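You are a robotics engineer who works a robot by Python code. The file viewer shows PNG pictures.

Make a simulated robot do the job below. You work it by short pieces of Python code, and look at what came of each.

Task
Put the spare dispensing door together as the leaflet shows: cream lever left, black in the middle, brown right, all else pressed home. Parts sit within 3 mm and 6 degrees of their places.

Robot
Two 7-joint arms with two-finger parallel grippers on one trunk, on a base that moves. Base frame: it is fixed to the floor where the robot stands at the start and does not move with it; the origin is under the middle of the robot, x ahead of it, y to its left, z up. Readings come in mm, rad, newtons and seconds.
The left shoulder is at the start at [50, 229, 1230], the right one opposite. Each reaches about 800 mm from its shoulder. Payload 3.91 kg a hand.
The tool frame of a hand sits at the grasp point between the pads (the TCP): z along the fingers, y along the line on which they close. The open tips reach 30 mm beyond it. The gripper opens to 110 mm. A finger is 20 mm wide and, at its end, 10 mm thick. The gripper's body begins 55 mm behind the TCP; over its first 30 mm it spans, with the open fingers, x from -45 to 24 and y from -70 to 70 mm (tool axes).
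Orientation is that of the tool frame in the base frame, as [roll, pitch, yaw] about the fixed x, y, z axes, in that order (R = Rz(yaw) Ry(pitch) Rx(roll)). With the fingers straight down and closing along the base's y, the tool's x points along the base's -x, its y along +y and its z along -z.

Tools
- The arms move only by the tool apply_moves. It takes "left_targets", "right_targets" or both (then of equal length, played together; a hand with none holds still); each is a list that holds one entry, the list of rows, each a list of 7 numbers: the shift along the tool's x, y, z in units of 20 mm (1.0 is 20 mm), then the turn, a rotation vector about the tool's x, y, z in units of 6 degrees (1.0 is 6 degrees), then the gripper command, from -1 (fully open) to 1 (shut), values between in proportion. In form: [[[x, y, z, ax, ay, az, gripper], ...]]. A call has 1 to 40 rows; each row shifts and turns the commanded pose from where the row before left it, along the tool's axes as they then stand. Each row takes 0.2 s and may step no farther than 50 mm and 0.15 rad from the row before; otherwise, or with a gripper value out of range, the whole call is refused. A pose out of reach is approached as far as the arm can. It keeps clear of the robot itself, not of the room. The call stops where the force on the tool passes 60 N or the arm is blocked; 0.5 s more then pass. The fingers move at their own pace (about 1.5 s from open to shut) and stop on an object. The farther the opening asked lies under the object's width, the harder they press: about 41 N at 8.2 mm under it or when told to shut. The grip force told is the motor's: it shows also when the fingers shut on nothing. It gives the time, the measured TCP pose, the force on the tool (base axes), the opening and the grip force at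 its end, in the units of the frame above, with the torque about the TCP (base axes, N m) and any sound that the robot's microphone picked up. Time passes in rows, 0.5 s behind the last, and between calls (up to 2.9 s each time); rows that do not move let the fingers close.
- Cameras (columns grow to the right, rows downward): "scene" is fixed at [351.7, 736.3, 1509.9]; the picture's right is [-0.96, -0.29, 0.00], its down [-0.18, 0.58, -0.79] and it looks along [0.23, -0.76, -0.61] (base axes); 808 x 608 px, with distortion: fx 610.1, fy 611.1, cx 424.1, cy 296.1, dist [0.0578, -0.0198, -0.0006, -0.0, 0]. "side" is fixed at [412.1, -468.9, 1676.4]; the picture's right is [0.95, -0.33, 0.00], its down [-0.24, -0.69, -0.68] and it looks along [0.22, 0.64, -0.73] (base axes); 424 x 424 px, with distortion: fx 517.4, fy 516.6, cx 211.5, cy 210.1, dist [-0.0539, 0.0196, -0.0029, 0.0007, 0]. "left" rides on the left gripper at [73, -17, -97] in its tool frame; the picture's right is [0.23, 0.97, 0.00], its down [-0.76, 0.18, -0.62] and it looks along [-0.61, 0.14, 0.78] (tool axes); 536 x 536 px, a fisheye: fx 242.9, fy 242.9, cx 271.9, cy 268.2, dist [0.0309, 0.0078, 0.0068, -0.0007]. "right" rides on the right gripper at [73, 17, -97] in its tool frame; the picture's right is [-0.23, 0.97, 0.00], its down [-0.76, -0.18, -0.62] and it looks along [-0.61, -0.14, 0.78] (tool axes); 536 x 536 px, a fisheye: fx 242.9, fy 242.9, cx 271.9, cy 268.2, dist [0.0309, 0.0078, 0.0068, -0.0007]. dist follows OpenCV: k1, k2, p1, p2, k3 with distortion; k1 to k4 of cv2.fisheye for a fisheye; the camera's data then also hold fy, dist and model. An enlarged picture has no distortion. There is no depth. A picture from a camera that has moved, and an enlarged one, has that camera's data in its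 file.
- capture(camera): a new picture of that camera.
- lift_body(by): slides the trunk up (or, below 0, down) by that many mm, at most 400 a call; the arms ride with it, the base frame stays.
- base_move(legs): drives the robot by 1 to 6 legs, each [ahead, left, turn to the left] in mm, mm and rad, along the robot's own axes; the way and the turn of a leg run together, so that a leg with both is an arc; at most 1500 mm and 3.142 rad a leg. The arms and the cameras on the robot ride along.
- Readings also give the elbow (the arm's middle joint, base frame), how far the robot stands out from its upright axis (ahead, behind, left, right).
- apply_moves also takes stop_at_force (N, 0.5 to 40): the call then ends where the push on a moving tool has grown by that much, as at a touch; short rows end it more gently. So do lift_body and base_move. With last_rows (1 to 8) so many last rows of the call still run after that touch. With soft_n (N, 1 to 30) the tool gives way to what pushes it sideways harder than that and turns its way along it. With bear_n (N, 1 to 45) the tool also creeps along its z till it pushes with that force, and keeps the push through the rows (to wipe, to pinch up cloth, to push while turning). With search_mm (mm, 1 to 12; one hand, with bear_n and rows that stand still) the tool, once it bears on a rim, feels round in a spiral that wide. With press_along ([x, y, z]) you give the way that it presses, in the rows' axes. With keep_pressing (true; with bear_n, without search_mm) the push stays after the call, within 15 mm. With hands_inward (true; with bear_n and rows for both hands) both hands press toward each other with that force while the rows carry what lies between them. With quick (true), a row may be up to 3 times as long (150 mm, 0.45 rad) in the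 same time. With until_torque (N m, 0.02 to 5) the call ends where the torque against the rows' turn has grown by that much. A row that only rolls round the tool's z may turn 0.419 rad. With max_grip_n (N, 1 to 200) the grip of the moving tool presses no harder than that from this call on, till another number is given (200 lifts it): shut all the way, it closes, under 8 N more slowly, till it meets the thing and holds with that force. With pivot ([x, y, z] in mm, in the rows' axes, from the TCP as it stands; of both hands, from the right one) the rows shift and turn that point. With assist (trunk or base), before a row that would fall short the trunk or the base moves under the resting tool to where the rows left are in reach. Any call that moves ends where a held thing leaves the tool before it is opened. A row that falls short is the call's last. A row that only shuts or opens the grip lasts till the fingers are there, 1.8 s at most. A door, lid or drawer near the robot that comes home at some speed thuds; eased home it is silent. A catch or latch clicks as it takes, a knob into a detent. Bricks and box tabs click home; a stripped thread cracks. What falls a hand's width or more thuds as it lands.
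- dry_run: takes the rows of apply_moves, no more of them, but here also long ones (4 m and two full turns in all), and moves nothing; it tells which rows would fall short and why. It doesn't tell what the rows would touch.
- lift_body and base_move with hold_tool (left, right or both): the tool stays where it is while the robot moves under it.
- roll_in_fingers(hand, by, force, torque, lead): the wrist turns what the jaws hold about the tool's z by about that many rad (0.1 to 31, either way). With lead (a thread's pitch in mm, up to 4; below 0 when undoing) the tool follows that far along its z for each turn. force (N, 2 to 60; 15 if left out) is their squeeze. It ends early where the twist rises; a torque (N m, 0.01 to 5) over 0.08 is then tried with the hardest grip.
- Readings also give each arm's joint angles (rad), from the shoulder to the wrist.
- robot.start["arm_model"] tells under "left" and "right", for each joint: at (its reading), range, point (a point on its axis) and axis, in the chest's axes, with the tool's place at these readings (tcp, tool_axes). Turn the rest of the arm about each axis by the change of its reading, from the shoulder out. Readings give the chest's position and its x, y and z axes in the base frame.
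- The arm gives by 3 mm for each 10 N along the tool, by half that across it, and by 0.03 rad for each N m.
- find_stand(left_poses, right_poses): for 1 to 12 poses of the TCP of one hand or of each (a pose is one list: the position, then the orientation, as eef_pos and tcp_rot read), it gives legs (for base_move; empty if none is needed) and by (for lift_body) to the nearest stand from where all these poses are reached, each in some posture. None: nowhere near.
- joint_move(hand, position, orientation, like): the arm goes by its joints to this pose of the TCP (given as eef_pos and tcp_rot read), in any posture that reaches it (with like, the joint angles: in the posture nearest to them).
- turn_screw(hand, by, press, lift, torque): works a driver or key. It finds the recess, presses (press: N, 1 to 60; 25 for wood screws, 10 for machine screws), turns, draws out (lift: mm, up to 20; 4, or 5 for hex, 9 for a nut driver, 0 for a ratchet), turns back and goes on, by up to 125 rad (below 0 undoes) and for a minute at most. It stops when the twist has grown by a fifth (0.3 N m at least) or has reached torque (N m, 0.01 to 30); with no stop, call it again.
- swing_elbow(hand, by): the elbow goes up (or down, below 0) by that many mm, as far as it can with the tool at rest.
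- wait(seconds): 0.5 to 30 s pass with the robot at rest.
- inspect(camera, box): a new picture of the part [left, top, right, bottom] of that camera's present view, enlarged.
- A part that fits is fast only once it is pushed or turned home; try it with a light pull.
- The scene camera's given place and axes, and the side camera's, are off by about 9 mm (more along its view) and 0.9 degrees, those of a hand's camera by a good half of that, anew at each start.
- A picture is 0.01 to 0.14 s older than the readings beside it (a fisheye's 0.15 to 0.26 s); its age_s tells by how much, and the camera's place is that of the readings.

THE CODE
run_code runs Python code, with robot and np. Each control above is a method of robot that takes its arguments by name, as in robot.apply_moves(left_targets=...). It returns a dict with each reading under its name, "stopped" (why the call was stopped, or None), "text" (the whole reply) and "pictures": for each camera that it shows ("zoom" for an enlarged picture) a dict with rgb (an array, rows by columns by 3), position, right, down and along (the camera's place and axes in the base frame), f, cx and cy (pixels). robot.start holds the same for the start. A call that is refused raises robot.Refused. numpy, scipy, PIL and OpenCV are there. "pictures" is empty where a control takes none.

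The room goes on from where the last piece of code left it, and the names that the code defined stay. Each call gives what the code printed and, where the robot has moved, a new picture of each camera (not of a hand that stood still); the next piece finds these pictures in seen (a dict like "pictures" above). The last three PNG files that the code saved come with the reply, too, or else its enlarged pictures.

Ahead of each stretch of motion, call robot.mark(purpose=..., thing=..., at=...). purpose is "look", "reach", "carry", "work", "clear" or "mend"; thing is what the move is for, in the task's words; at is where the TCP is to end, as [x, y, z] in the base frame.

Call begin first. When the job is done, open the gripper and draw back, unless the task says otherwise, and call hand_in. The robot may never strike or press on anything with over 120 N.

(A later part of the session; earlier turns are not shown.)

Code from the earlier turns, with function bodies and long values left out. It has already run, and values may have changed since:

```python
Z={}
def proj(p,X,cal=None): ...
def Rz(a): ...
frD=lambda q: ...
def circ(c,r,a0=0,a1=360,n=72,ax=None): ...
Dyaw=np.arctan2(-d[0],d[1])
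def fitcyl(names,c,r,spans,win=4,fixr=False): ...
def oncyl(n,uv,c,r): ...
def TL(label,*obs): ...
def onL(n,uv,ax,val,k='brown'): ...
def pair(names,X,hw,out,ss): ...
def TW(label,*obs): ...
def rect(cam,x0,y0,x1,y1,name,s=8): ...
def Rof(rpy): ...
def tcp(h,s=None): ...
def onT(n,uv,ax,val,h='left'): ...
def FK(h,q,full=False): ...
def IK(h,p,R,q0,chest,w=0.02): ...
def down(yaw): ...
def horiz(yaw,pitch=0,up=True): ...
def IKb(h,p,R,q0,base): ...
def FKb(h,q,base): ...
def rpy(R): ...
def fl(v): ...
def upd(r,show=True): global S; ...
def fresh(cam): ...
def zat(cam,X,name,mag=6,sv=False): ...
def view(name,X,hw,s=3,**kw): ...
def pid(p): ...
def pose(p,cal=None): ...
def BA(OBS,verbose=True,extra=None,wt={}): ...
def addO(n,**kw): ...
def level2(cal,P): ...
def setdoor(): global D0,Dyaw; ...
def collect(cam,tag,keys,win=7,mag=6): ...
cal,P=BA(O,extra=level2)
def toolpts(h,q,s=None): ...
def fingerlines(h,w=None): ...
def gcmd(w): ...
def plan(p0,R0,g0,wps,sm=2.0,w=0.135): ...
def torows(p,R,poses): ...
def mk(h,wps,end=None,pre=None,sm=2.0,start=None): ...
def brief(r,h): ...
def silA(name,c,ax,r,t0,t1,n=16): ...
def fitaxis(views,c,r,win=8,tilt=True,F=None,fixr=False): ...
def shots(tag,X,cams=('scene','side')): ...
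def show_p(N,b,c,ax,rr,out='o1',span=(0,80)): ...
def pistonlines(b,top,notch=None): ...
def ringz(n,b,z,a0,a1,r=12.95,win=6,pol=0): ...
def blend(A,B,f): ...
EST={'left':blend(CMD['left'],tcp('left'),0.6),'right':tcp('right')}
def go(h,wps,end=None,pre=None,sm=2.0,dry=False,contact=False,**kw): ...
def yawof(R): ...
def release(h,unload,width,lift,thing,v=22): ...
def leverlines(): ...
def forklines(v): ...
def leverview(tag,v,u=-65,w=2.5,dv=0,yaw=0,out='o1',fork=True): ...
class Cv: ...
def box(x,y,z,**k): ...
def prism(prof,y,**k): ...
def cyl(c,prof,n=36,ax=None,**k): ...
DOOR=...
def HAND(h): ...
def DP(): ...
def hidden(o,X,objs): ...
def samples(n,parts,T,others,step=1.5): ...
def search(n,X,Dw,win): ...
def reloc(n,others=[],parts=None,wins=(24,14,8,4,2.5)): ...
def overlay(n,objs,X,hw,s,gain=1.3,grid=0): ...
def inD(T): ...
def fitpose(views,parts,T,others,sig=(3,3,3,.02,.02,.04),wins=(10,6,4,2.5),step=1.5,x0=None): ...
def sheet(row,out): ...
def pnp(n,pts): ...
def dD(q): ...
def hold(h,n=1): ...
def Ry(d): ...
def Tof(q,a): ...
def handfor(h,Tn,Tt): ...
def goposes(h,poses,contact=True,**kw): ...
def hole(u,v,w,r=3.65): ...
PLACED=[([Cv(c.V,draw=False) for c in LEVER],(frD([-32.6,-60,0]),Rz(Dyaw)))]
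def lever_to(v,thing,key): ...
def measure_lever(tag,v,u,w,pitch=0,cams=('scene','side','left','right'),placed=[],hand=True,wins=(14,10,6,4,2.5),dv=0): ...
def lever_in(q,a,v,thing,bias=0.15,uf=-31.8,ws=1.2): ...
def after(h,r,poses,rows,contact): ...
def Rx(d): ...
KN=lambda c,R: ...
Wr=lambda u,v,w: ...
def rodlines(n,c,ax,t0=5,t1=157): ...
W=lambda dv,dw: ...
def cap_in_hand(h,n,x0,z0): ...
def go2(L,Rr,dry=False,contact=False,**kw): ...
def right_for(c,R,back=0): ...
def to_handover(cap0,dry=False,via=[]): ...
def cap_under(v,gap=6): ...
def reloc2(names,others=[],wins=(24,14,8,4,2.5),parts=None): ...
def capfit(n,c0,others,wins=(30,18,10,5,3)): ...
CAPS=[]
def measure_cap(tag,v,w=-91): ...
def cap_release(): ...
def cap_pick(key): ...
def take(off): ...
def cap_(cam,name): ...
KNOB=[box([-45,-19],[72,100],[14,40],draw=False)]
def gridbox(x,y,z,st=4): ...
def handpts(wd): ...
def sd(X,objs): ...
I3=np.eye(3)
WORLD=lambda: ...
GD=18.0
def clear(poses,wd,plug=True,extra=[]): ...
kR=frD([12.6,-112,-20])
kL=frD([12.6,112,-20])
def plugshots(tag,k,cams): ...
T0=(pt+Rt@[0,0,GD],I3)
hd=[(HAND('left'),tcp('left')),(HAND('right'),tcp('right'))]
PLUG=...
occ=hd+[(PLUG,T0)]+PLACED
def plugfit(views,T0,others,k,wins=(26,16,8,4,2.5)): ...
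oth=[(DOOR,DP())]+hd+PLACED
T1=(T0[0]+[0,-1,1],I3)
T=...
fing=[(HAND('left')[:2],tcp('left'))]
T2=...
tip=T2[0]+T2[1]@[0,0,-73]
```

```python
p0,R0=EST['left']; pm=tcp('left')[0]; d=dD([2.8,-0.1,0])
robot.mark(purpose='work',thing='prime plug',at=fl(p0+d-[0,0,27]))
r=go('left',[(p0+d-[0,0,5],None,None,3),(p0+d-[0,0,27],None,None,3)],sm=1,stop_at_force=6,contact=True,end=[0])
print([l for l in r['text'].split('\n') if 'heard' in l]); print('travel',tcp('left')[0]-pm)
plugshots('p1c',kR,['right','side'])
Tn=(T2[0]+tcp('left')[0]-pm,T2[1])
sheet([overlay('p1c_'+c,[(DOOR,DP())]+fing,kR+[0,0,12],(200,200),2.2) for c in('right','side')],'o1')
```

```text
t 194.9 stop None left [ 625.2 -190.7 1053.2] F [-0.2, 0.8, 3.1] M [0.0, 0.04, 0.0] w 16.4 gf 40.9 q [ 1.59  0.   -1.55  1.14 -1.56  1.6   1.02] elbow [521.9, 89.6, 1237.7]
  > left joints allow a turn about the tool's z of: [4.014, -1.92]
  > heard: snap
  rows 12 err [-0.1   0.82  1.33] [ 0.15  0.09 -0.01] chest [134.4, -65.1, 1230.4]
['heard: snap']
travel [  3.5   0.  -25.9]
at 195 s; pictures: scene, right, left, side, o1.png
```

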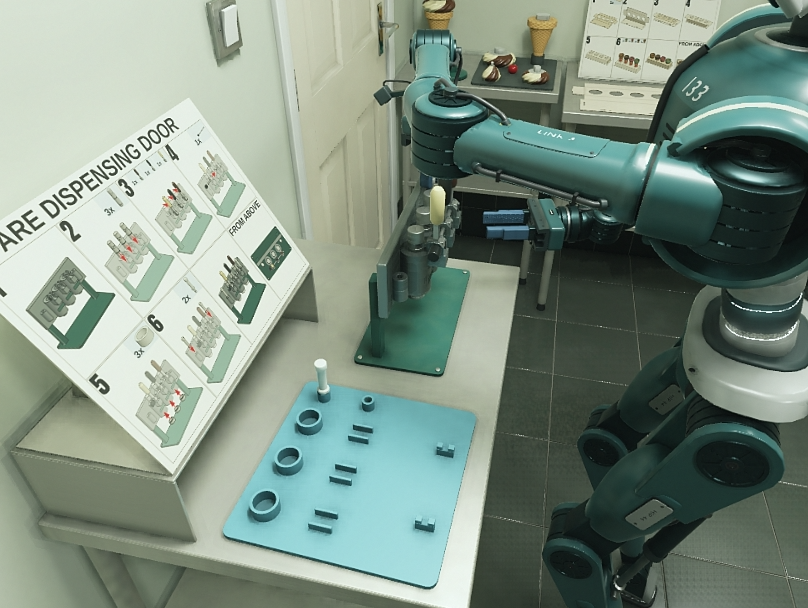

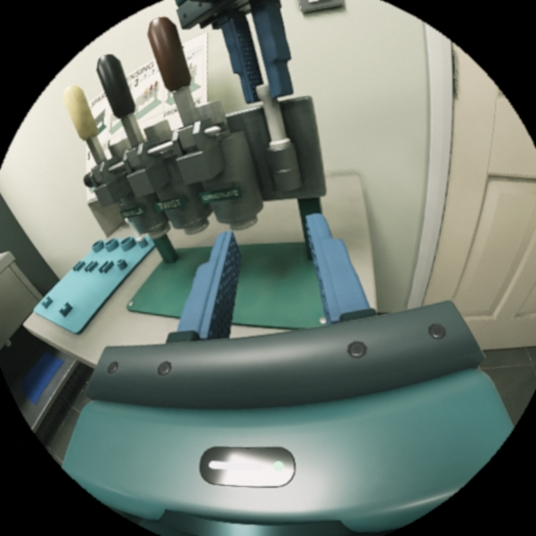

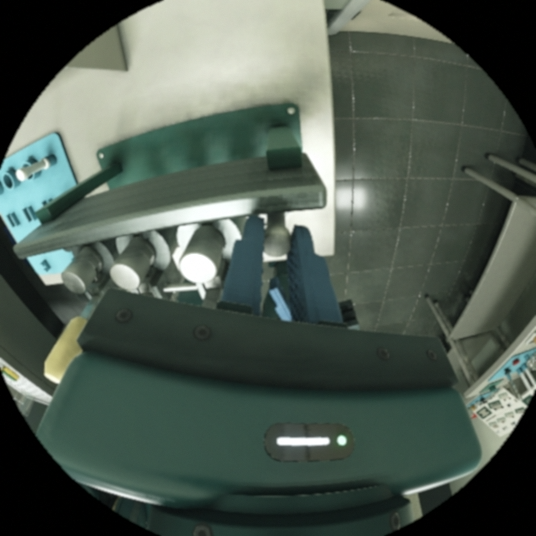

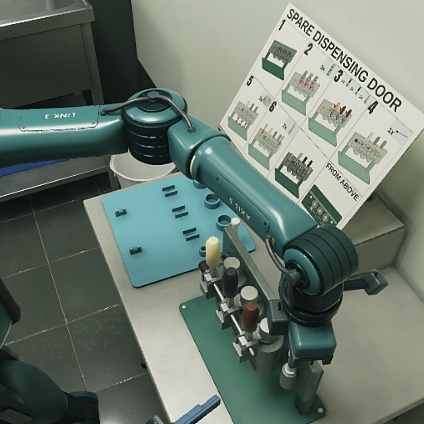

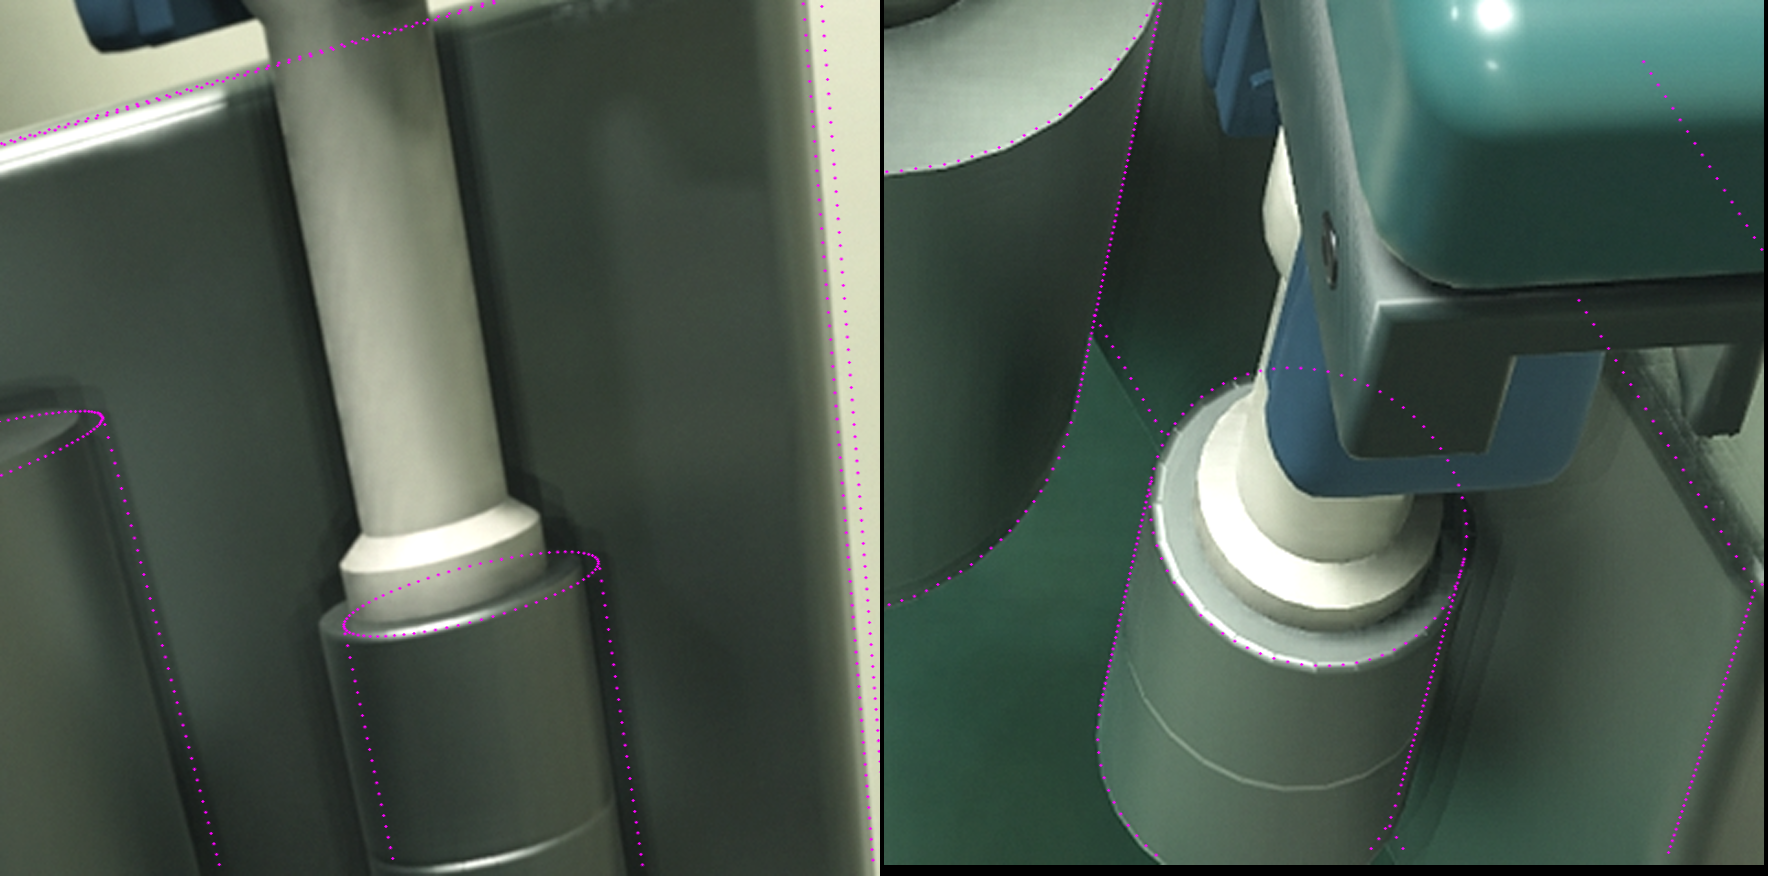

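```python
zat('right',frD([0,-80,-20]),'p1cw_right',mag=3)
hd=[(HAND('left'),tcp('left')),(HAND('right'),tcp('right'))]; TR=(kR+[0,0,55],I3); PLUGH=PLUG[:3]
reloc2(['p1cw_right','p1c_right'],hd+[(PLUGH,TR)]+PLACED+CAPS)
T=fitpose(['p1c_right','p1cw_right'],PLUGH,TR,[(DOOR,DP())]+hd,sig=(.3,.3,3,.01,.01,1e-4),wins=(12,6,3,2),step=1); print((T[0]-TR[0])@Rz(Dyaw),np.degrees(T[1][:2,2]))
p,R=EST['left']; g1=P['g1']+[-0.5,0.4,0]; k=g1+[0,0,GD]; Y2=230
p1=p+[0,0,1.0]
wp=[(p1+[0,0,26],None,None,16),(np.array([622,-150,1112.]),None,None,34),(np.array([640,20,1105.]),down(200),None,44),(np.array([668,150,1040.]),down(Y2),None,42),(k+[0,0,36],None,None,34),(k,None,None,12)]
poses=plan(p1,R,gcmd(31),wp,2.0); clear(poses,31,False,[(PLUG,(P['g1'],I3)),(PLUGH,TR)])
print(robot.dry_run(left_targets=[torows(p,R,poses)])['text'])
print('home'); clear([(frD([12.6,112,35+GD]),down(Y2))],31,False)
```

```text
pose fit [('p1cw_right', 805, 0.87), ('p1c_right', 242, 0.83)]
  reloc door seemed at [-1.71  1.05  1.11] [ 0.36 -0.08 -0.08]
  pose fit [('p1c_right', 182, 1.18), ('p1cw_right', 203, 0.7)]
[-0.38  0.23  0.66] [0.37 0.19]
[ 625. -192. 1057.] {'fing': 5, 'body': 10, 'cam': 76}
[ 625. -191. 1068.] {'fing': 6, 'body': 16, 'cam': 87}
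[ 624. -181. 1085.] {'fing': 19, 'body': 33, 'cam': 94}
[ 623. -159. 1102.] {'fing': 27, 'body': 50, 'cam': 94}
[ 625. -128. 1110.] {'fing': 25, 'body': 58, 'cam': 95}
[ 628.  -91. 1110.] {'fing': 35, 'body': 58, 'cam': 104}
[ 632.  -56. 1108.] {'fing': 41, 'body': 56, 'cam': 110}
[ 636.  -20. 1107.] {'fing': 42, 'body': 55, 'cam': 114}
[ 640.   15. 1102.] {'fing': 48, 'body': 51, 'cam': 122}
[ 646.   47. 1091.] {'fing': 40, 'body': 64, 'cam': 110}
[ 653.   81. 1075.] {'fing': 24, 'body': 77, 'cam': 106}
[ 660.  112. 1059.] {'fing': 36, 'body': 73, 'cam': 109}
[ 666.  140. 1040.] {'fing': 50, 'body': 74, 'cam': 91}
[ 672.  155. 1013.] {'fing': 61, 'body': 47, 'cam': 80}
[676. 162. 982.] {'fing': 51, 'body': 42, 'cam': 60}
[679. 166. 957.] {'fing': 26, 'body': 42, 'cam': 44}
[680. 167. 942.] {'fing': 12, 'body': 33, 'cam': 35}
[680. 167. 931.] {'fing': 5, 'body': 27, 'cam': 30}
[680. 167. 922.] {'fing': 5, 'body': 23, 'cam': 25}
[680. 167. 919.] {'fing': 5, 'body': 21, 'cam': 24}
every row is in reach
home
[ 604.   31. 1053.] {'fing': 2, 'body': 15, 'cam': 72}
at 195 s; pictures: scene, side, 611_zoom.png
```

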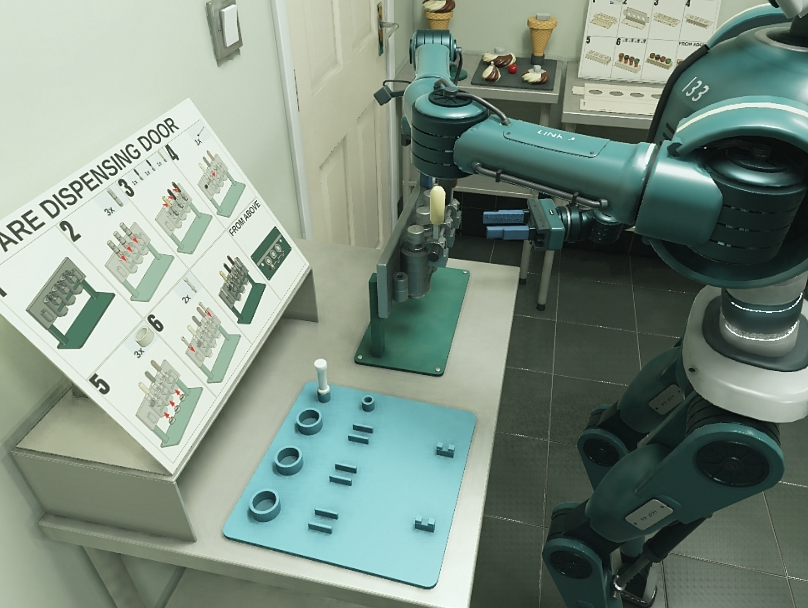

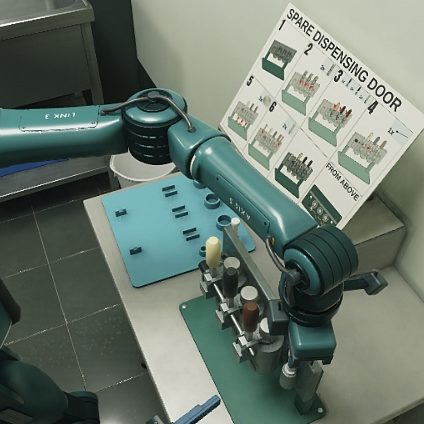

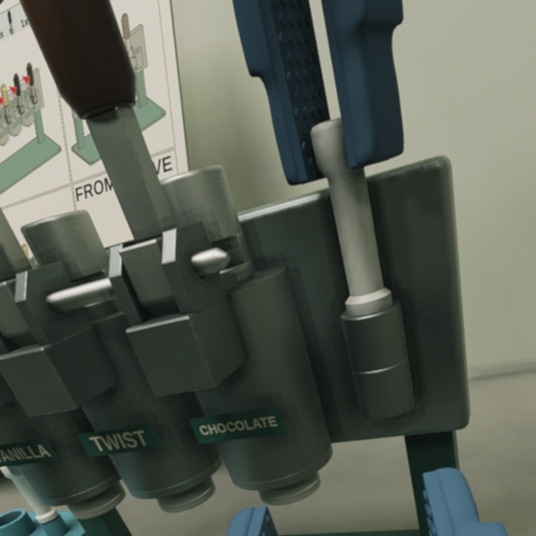

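```python
r=release('left',[0,0,0],31,[[0,0,26],[-1,14,48]],'prime plug',v=18)
wp=[(np.array([623,-135,1112.]),None,None,36),(np.array([640,20,1105.]),down(200),None,44),(np.array([668,150,1040.]),down(Y2),None,42),(k+[0,0,36],None,None,34),(k+[0,0,22],None,None,12)]
robot.mark(purpose='reach',thing='prime plug',at=fl(k))
wp[-1]=(k,None,None,12)
r=go('left',wp,end=[0,0])
print(r['left_force'],r['left_gripper_width'])
zat('left',P['g1']-[0,0,25],'p2a_left',mag=5); zat('scene',P['g1']-[0,0,15],'p2a_scene',mag=8)
hd=[(HAND('left'),tcp('left'))]
sheet([overlay(n,[(PLUG,(g1,I3))]+hd,g1-[0,0,20],(268,268),1.6) for n in('p2a_left','p2a_scene')],'o1')
```

```text
t 196.7 stop None left [ 624.6 -178.5 1100.2] F [0.2, -0.5, -0.2] M [-0.01, -0.01, 0.0] w 31.6 gf 0.1 q [ 1.66  0.04 -1.51  1.18 -1.51  1.67  1.03] elbow [523.9, 102.0, 1262.1]
  > left joints allow a turn about the tool's z of: [4.014, -1.92]
  rows 6 err [ 0.3  -0.98  0.33] [ 0.15  0.09 -0.01] chest [134.5, -65.3, 1230.3]
t 201.5 stop None left [679.4 166.7 918.8] F [-0.4, 0.6, -0.5] M [-0.03, 0.02, -0.01] w 16.4 gf 41.2 q [ 1.34  0.89 -1.62  1.48 -1.7   1.33  1.62] elbow [453.5, 350.2, 1183.5]
  > left joints allow a turn about the tool's z of: [4.538, -1.396]
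  rows 20 err [-0.52 -0.35 -0.2 ] [ 0.05  0.15 -0.04] chest [135.3, -65.2, 1231.3]
[-0.4, 0.6, -0.5] 16.4
at 202 s; pictures: scene, right, left, side, o1.png
```

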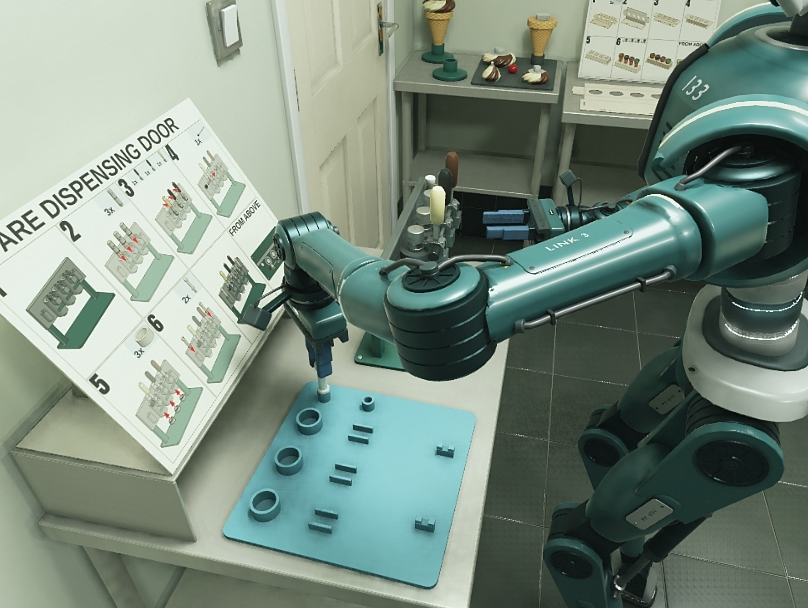

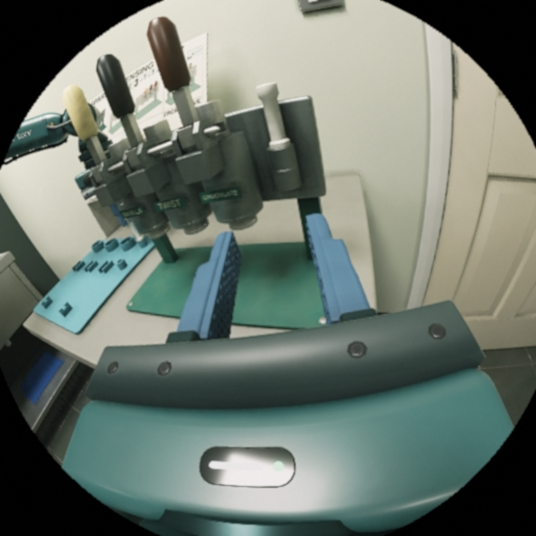

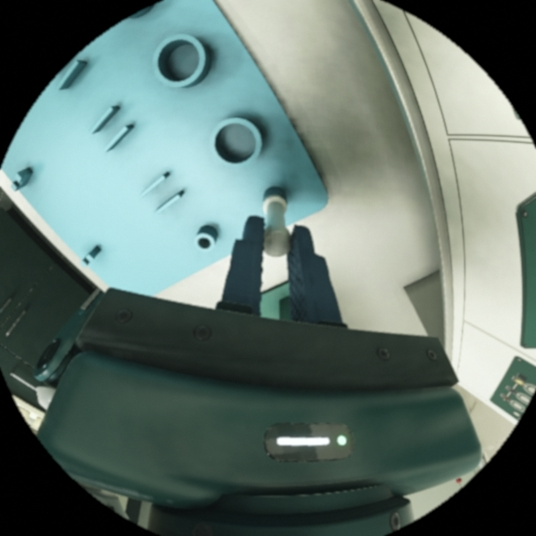

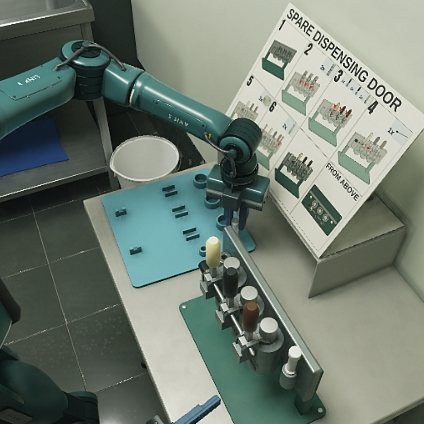

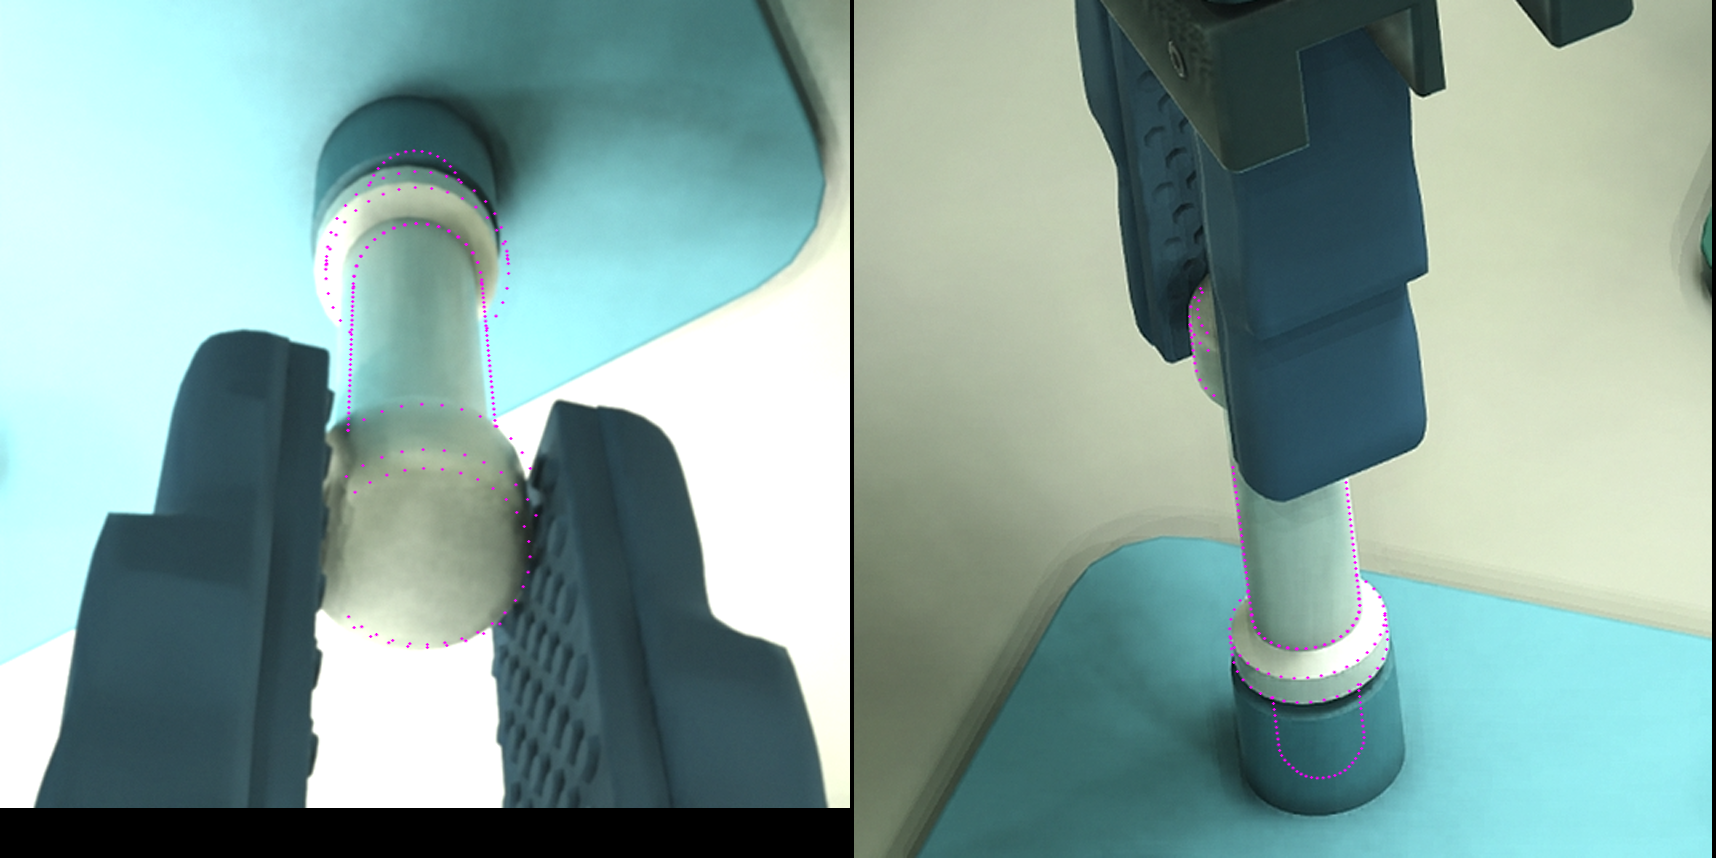

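```python
p0,R0=EST['left']; o=dD([-1.0,0,0])
wp=[(p0+[0,0,30],None,None,14),(np.array([655,135,1070.]),None,None,40),(kL+[4,38,152],None,None,36),(kL+3*o+[0,0,136],None,None,22),(kL+o+[0,0,98.5],None,None,16)]
rows,poses=mk('left',wp,[0,0],None,2.0,EST['left']); clear(poses,18,True); go('left',wp,end=[0,0],dry=True)
```

```text
[680. 167. 922.] {'fing': 36, 'body': 23, 'cam': 25, 'plug': 66}
[680. 167. 933.] {'fing': 36, 'body': 28, 'cam': 31, 'plug': 57}
[679. 165. 949.] {'fing': 42, 'body': 38, 'cam': 40, 'plug': 53}
[674. 160. 977.] {'fing': 55, 'body': 40, 'cam': 59, 'plug': 56}
[ 667.  150. 1012.] {'fing': 56, 'body': 47, 'cam': 84, 'plug': 63}
[ 659.  140. 1049.] {'fing': 47, 'body': 74, 'cam': 100, 'plug': 62}
[ 647.  124. 1078.] {'fing': 36, 'body': 82, 'cam': 114, 'plug': 47}
[ 632.  103. 1100.] {'fing': 49, 'body': 101, 'cam': 129, 'plug': 28}
[ 617.   82. 1119.] {'fing': 48, 'body': 85, 'cam': 138, 'plug': 11}
[ 607.   60. 1126.] {'fing': 54, 'body': 75, 'cam': 142, 'plug': 16}
[ 603.   42. 1120.] {'fing': 42, 'body': 68, 'cam': 125, 'plug': 9}
[ 602.   33. 1109.] {'fing': 37, 'body': 57, 'cam': 113, 'plug': 9}
[ 602.   31. 1094.] {'fing': 24, 'body': 43, 'cam': 106, 'plug': 4}
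[ 603.   31. 1083.] {'fing': 14, 'body': 31, 'cam': 102, 'plug': 4}
[ 603.   31. 1079.] {'fing': 14, 'body': 27, 'cam': 98, 'plug': 4}
[ 603.   31. 1079.] {'fing': 14, 'body': 27, 'cam': 98, 'plug': 4}
[ 603.   31. 1079.] {'fing': 14, 'body': 27, 'cam': 98, 'plug': 4}
17 rows; every row is in reach
at 202 s; pictures: scene, side
```

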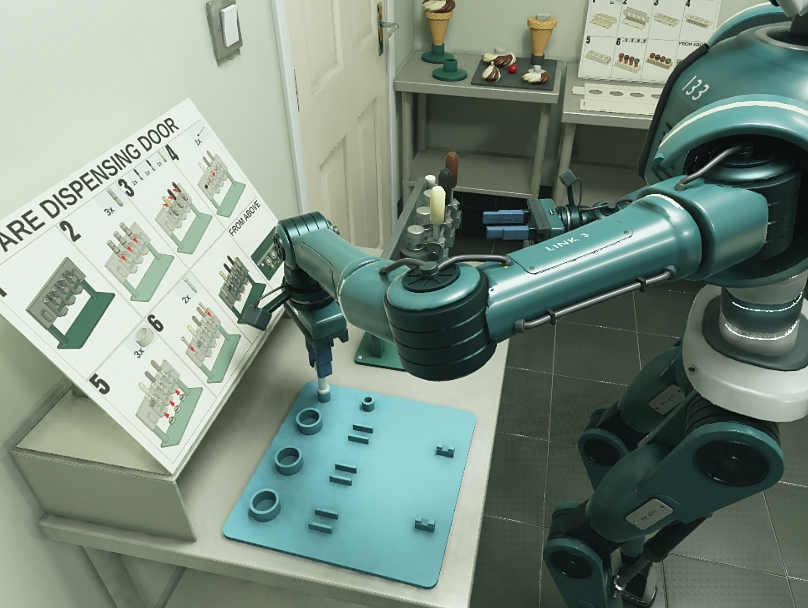

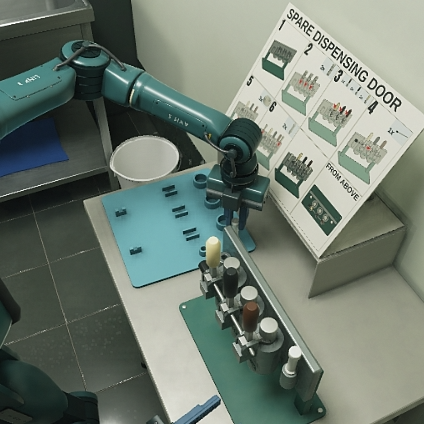

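```python
wp=[(p0+[0,0,30],None,None,14),(np.array([650,138,1074.]),None,None,40),(kL+[-4,40,156],None,None,36),(kL+4*o+[0,0,138],None,None,22),(kL+o+[0,0,98.5],None,None,16)]
robot.mark(purpose='carry',thing='prime plug',at=fl(kL+[0,0,55+GD]))
r=go('left',wp,end=[0,0])
plugshots('p2b',kL,['scene','left','side'])
zat('left',frD([0,80,0]),'p2bw_left',mag=2.5)
pt,Rt=tcp('left'); T0=(pt+Rt@[0,0,GD],I3); hd=[(HAND('left'),tcp('left')),(HAND('right'),tcp('right'))]
sheet([overlay('p2b_'+c,[(DOOR,DP()),(PLUG,T0)]+hd+PLACED,kL+[0,0,18],(268,268),1.3) for c in('scene','left','side')],'o1')
```

```text
t 205.0 stop None left [ 602.2   30.4 1076.4] F [-0.8, 0.1, -0.6] M [0.01, 0.03, -0.01] w 16.4 gf 41.1 q [ 1.62  0.73 -1.52  1.83 -1.51  1.64  2.12] elbow [486.2, 306.1, 1246.7]
  > left joints allow a turn about the tool's z of: [5.061, -0.873]
  rows 17 err [-0.92 -0.74 -2.39] [-0.05  0.19 -0.03] chest [133.8, -64.1, 1231.8]
at 205 s; pictures: scene, left, side, o1.png
```

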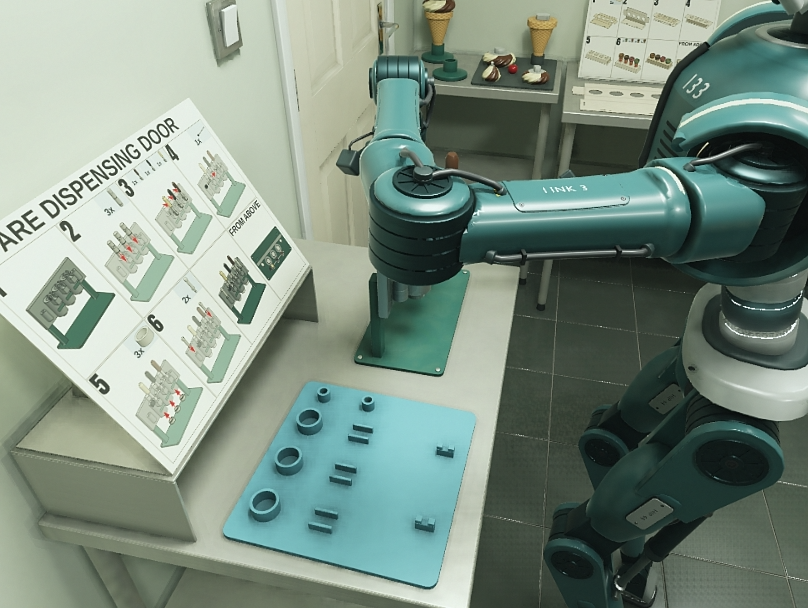

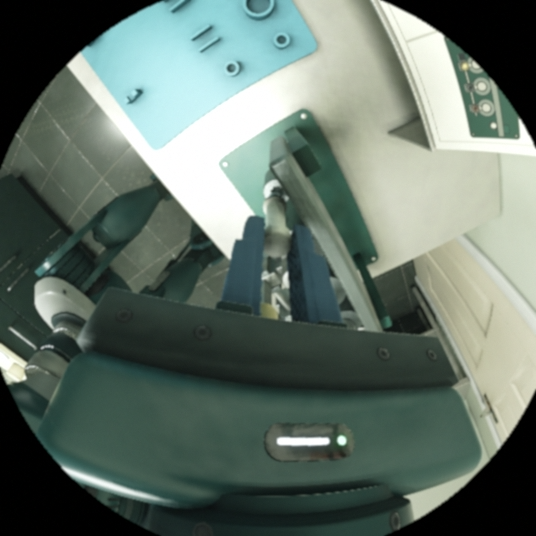

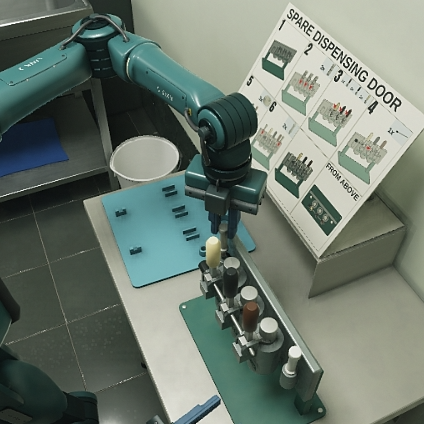

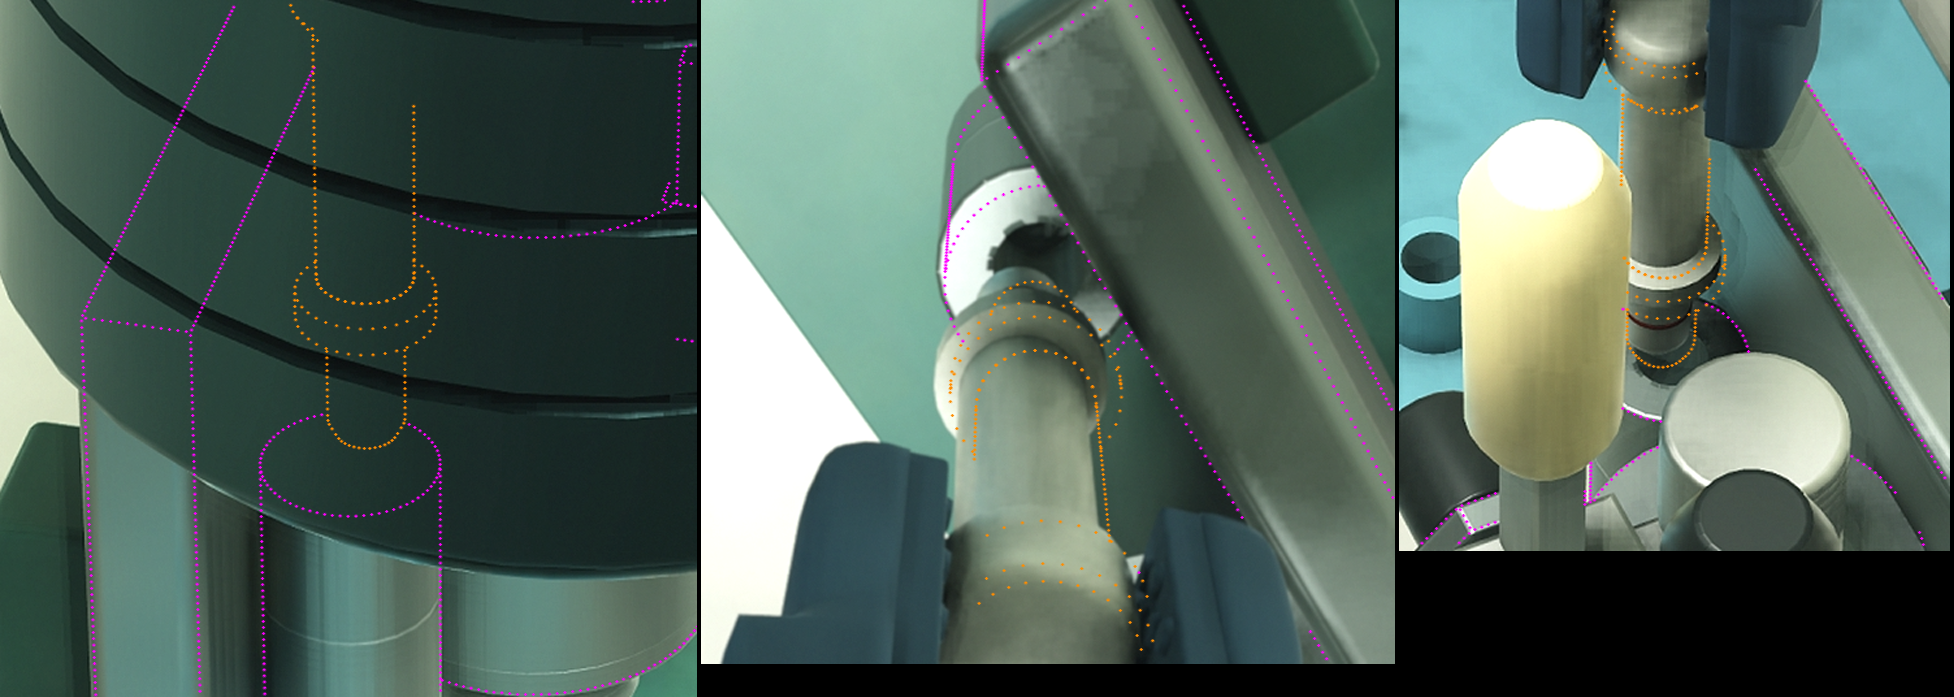

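```python
occ=hd+[(PLUG,(T0[0]+[0,0,2],I3))]+PLACED+[(KNOB,DP())]
reloc2(['p2bw_left','p2b_left'],occ,wins=(24,14,8,4,2.5))
T,tip=plugfit(['p2b_left','p2b_side'],(T0[0]+[-0.5,0.5,2],I3),[(DOOR,DP())]+hd+PLACED,kL,wins=(20,12,6,4,2.5))
L=[circ(kL,5.5),circ(kL,11.9)]
a=[overlay('p2b_'+c,[(DOOR,DP()),(PLUG,T)]+hd+PLACED,kL+[0,0,14],(120,120),3.8) for c in('left','side')]
sheet(a,'o1'); sheet([view('p2b_'+c,kL,90,s=5,grid=0,gain=1.3,lines=L) for c in('left','side')],'o2')
```

```text
pose fit [('p2bw_left', 514, 0.54), ('p2b_left', 138, 1.08)]
  reloc door seemed at [1.84 3.55 0.05] [ 0.09 -0.    0.03]
  pose fit [('p2b_left', 160, 0.69), ('p2b_side', 122, 1.45)]
tip-socket (u,v,w) [-3.7  -0.83  8.32] top [-3.01 -0.69 81.32] lean [0.54 0.11]
at 205 s; pictures: o1.png, o2.png
```

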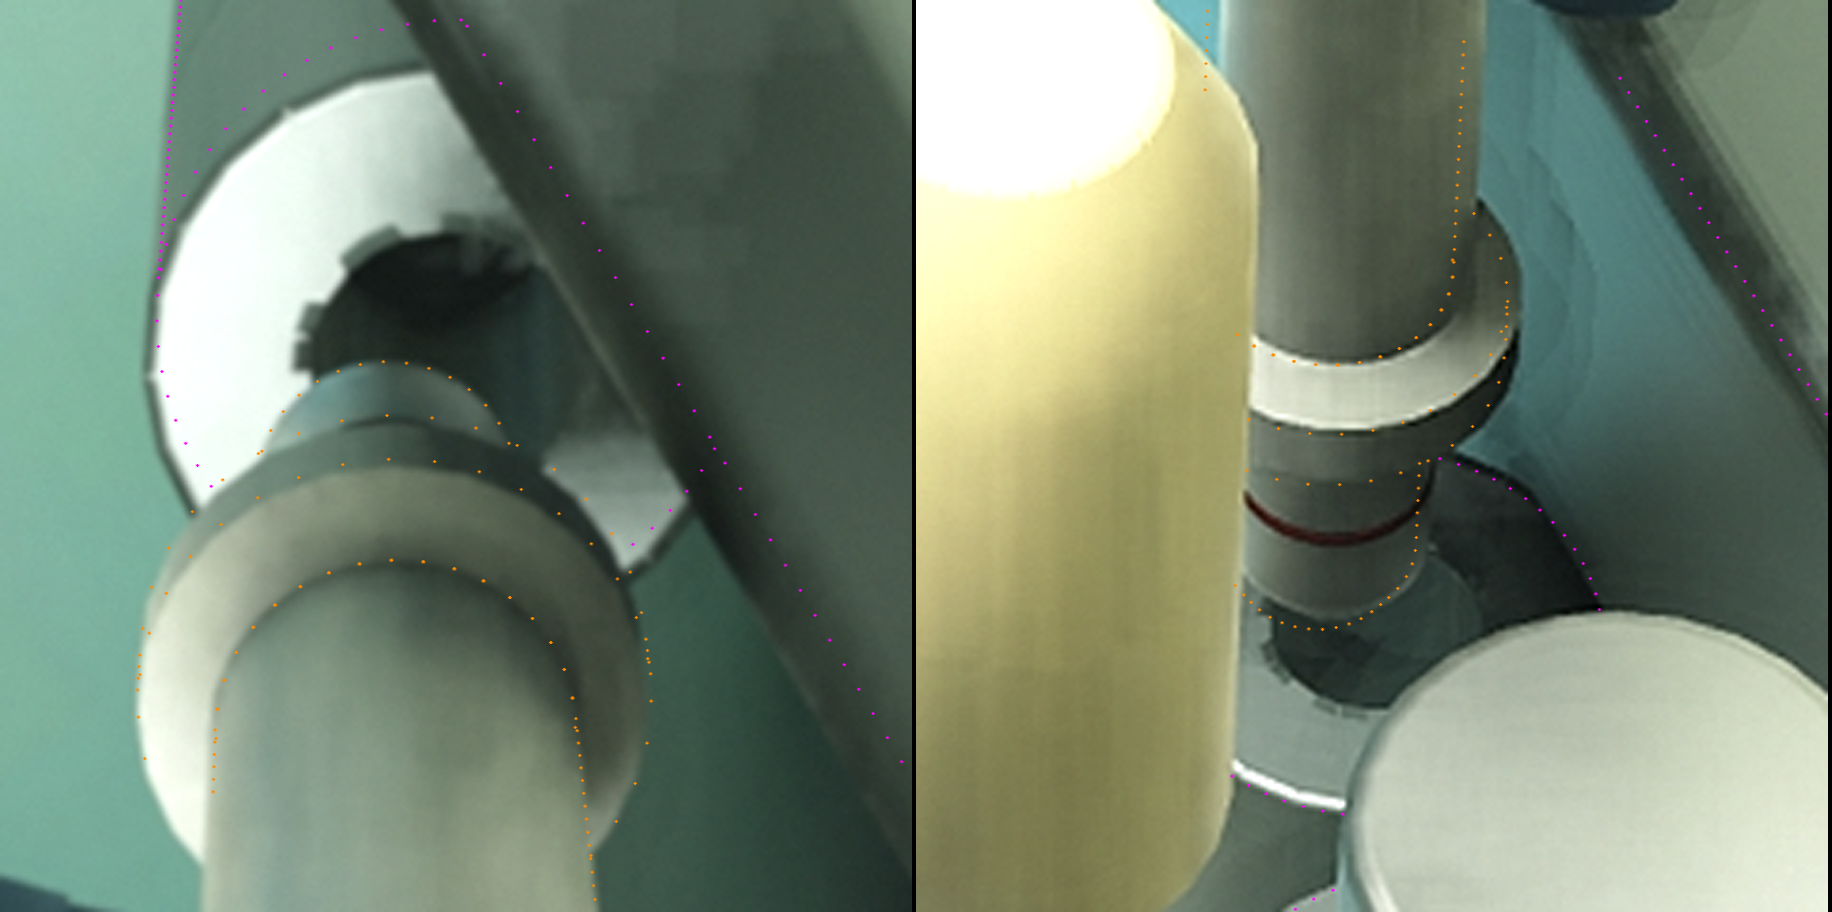

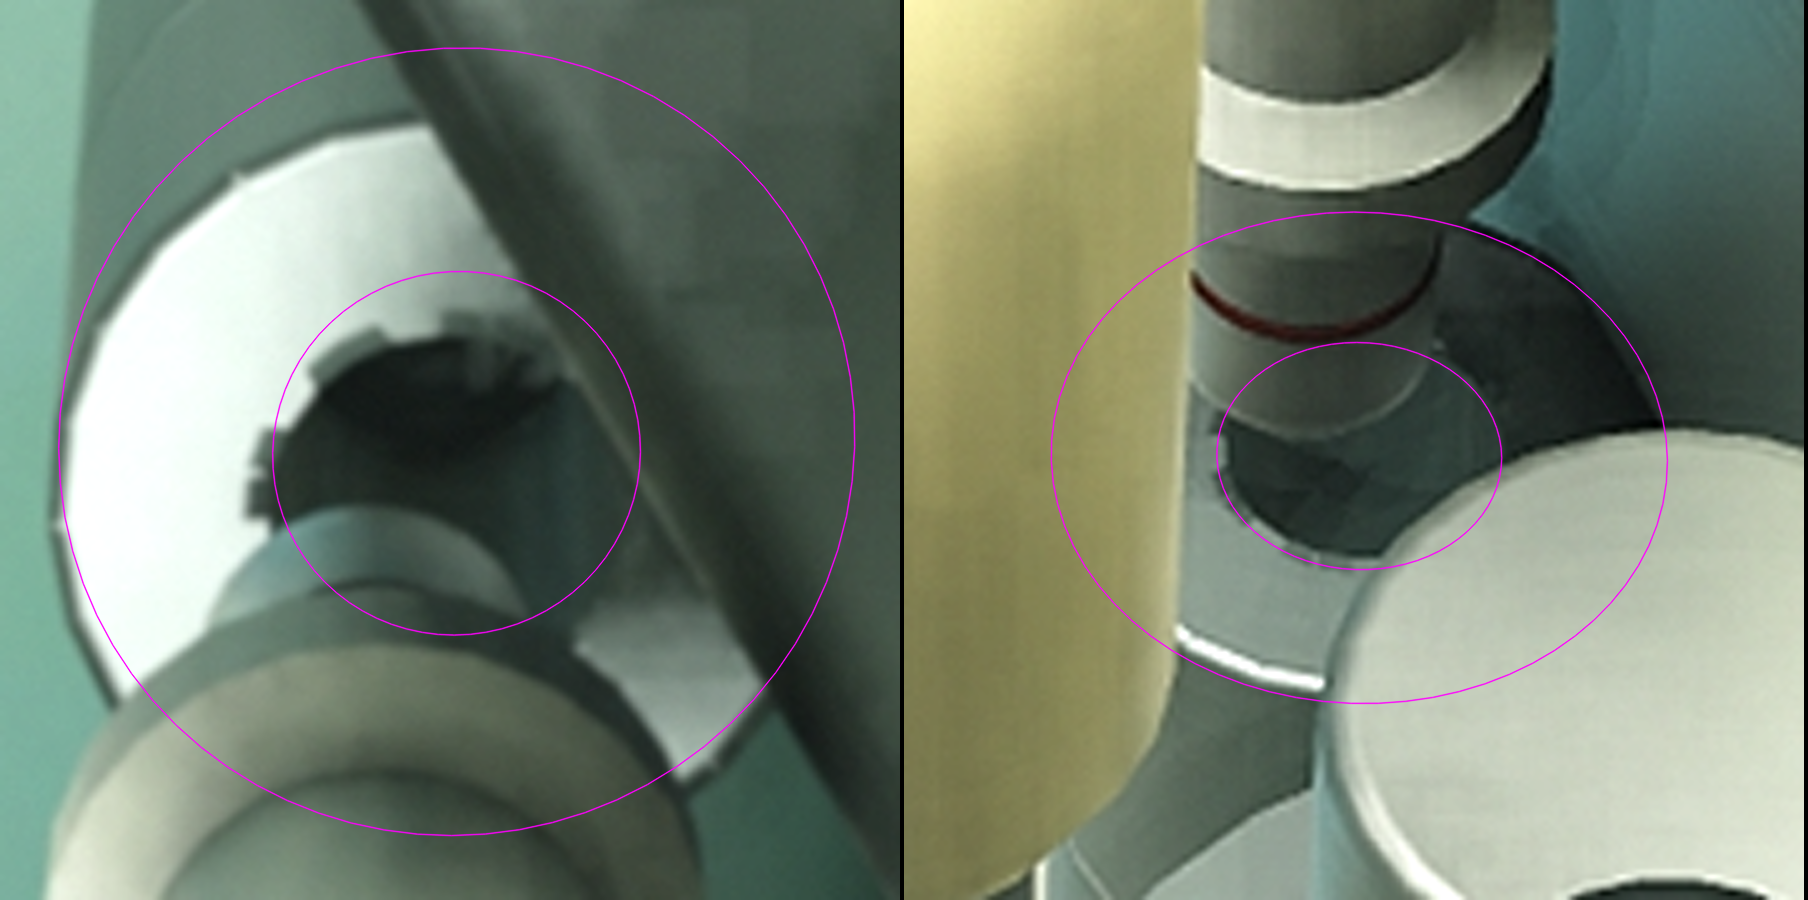

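```python
def pinned(name,X,duv):
    """copy of a picture whose principal point is shifted so that X lands duv further"""
    p=dict(Z[name]); p['cx']=p['cx']+duv[0]; p['cy']=p['cy']+duv[1]; Z[name+'P']=p; print(proj(p,X)-proj(Z[name],X))
pinned('p2b_left',kL,(-1,13.2)); pinned('p2b_side',kL,(1,-1.6))
lev=[(a,T_) for a,T_ in PLACED]; fing=[(HAND('left')[:4],tcp('left'))]
best=None
for du,dv,dw in [(1.5,0.8,0.0),(1.0,1.3,0.5),(1.2,1.0,-0.5)]:
    Tq=fitpose(['p2b_leftP','p2b_sideP'],PLUG,(T[0]+dD([du,dv,dw]),T[1]),[(DOOR,DP())]+fing+lev,sig=(3,3,3,.02,.02,1e-4),wins=(10,6,4,2.5),step=0.8)
    tip=Tq[0]+Tq[1]@[0,0,-73]; print(((tip-kL)@Rz(Dyaw)).round(2),np.degrees(Tq[1][:2,2]@Rz(Dyaw)[:2,:2]).round(2))
sheet([overlay('p2b_'+c+'P',[(DOOR,DP()),(PLUG,Tq)]+fing+lev,kL+[0,0,20],(150,150),3.0) for c in('left','side')],'o1'); sheet([view('p2b_'+c+'P',kL,90,s=5,grid=0,gain=1.3,lines=[circ(kL,5.4),circ(kL,12)]) for c in('left','side')],'o2')
```

```text
[[-1.  13.2]]
[[ 1.  -1.6]]
  pose fit [('p2b_leftP', 177, 0.91), ('p2b_sideP', 170, 1.16)]
[-2.83  0.33  6.73] [ 0.18 -0.76]
  pose fit [('p2b_leftP', 177, 0.93), ('p2b_sideP', 175, 1.19)]
[-2.84  0.33  6.73] [ 0.2  -0.76]
  pose fit [('p2b_leftP', 178, 0.88), ('p2b_sideP', 173, 1.16)]
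[-2.82  0.32  6.72] [ 0.17 -0.73]
at 205 s; pictures: o1.png, o2.png
```

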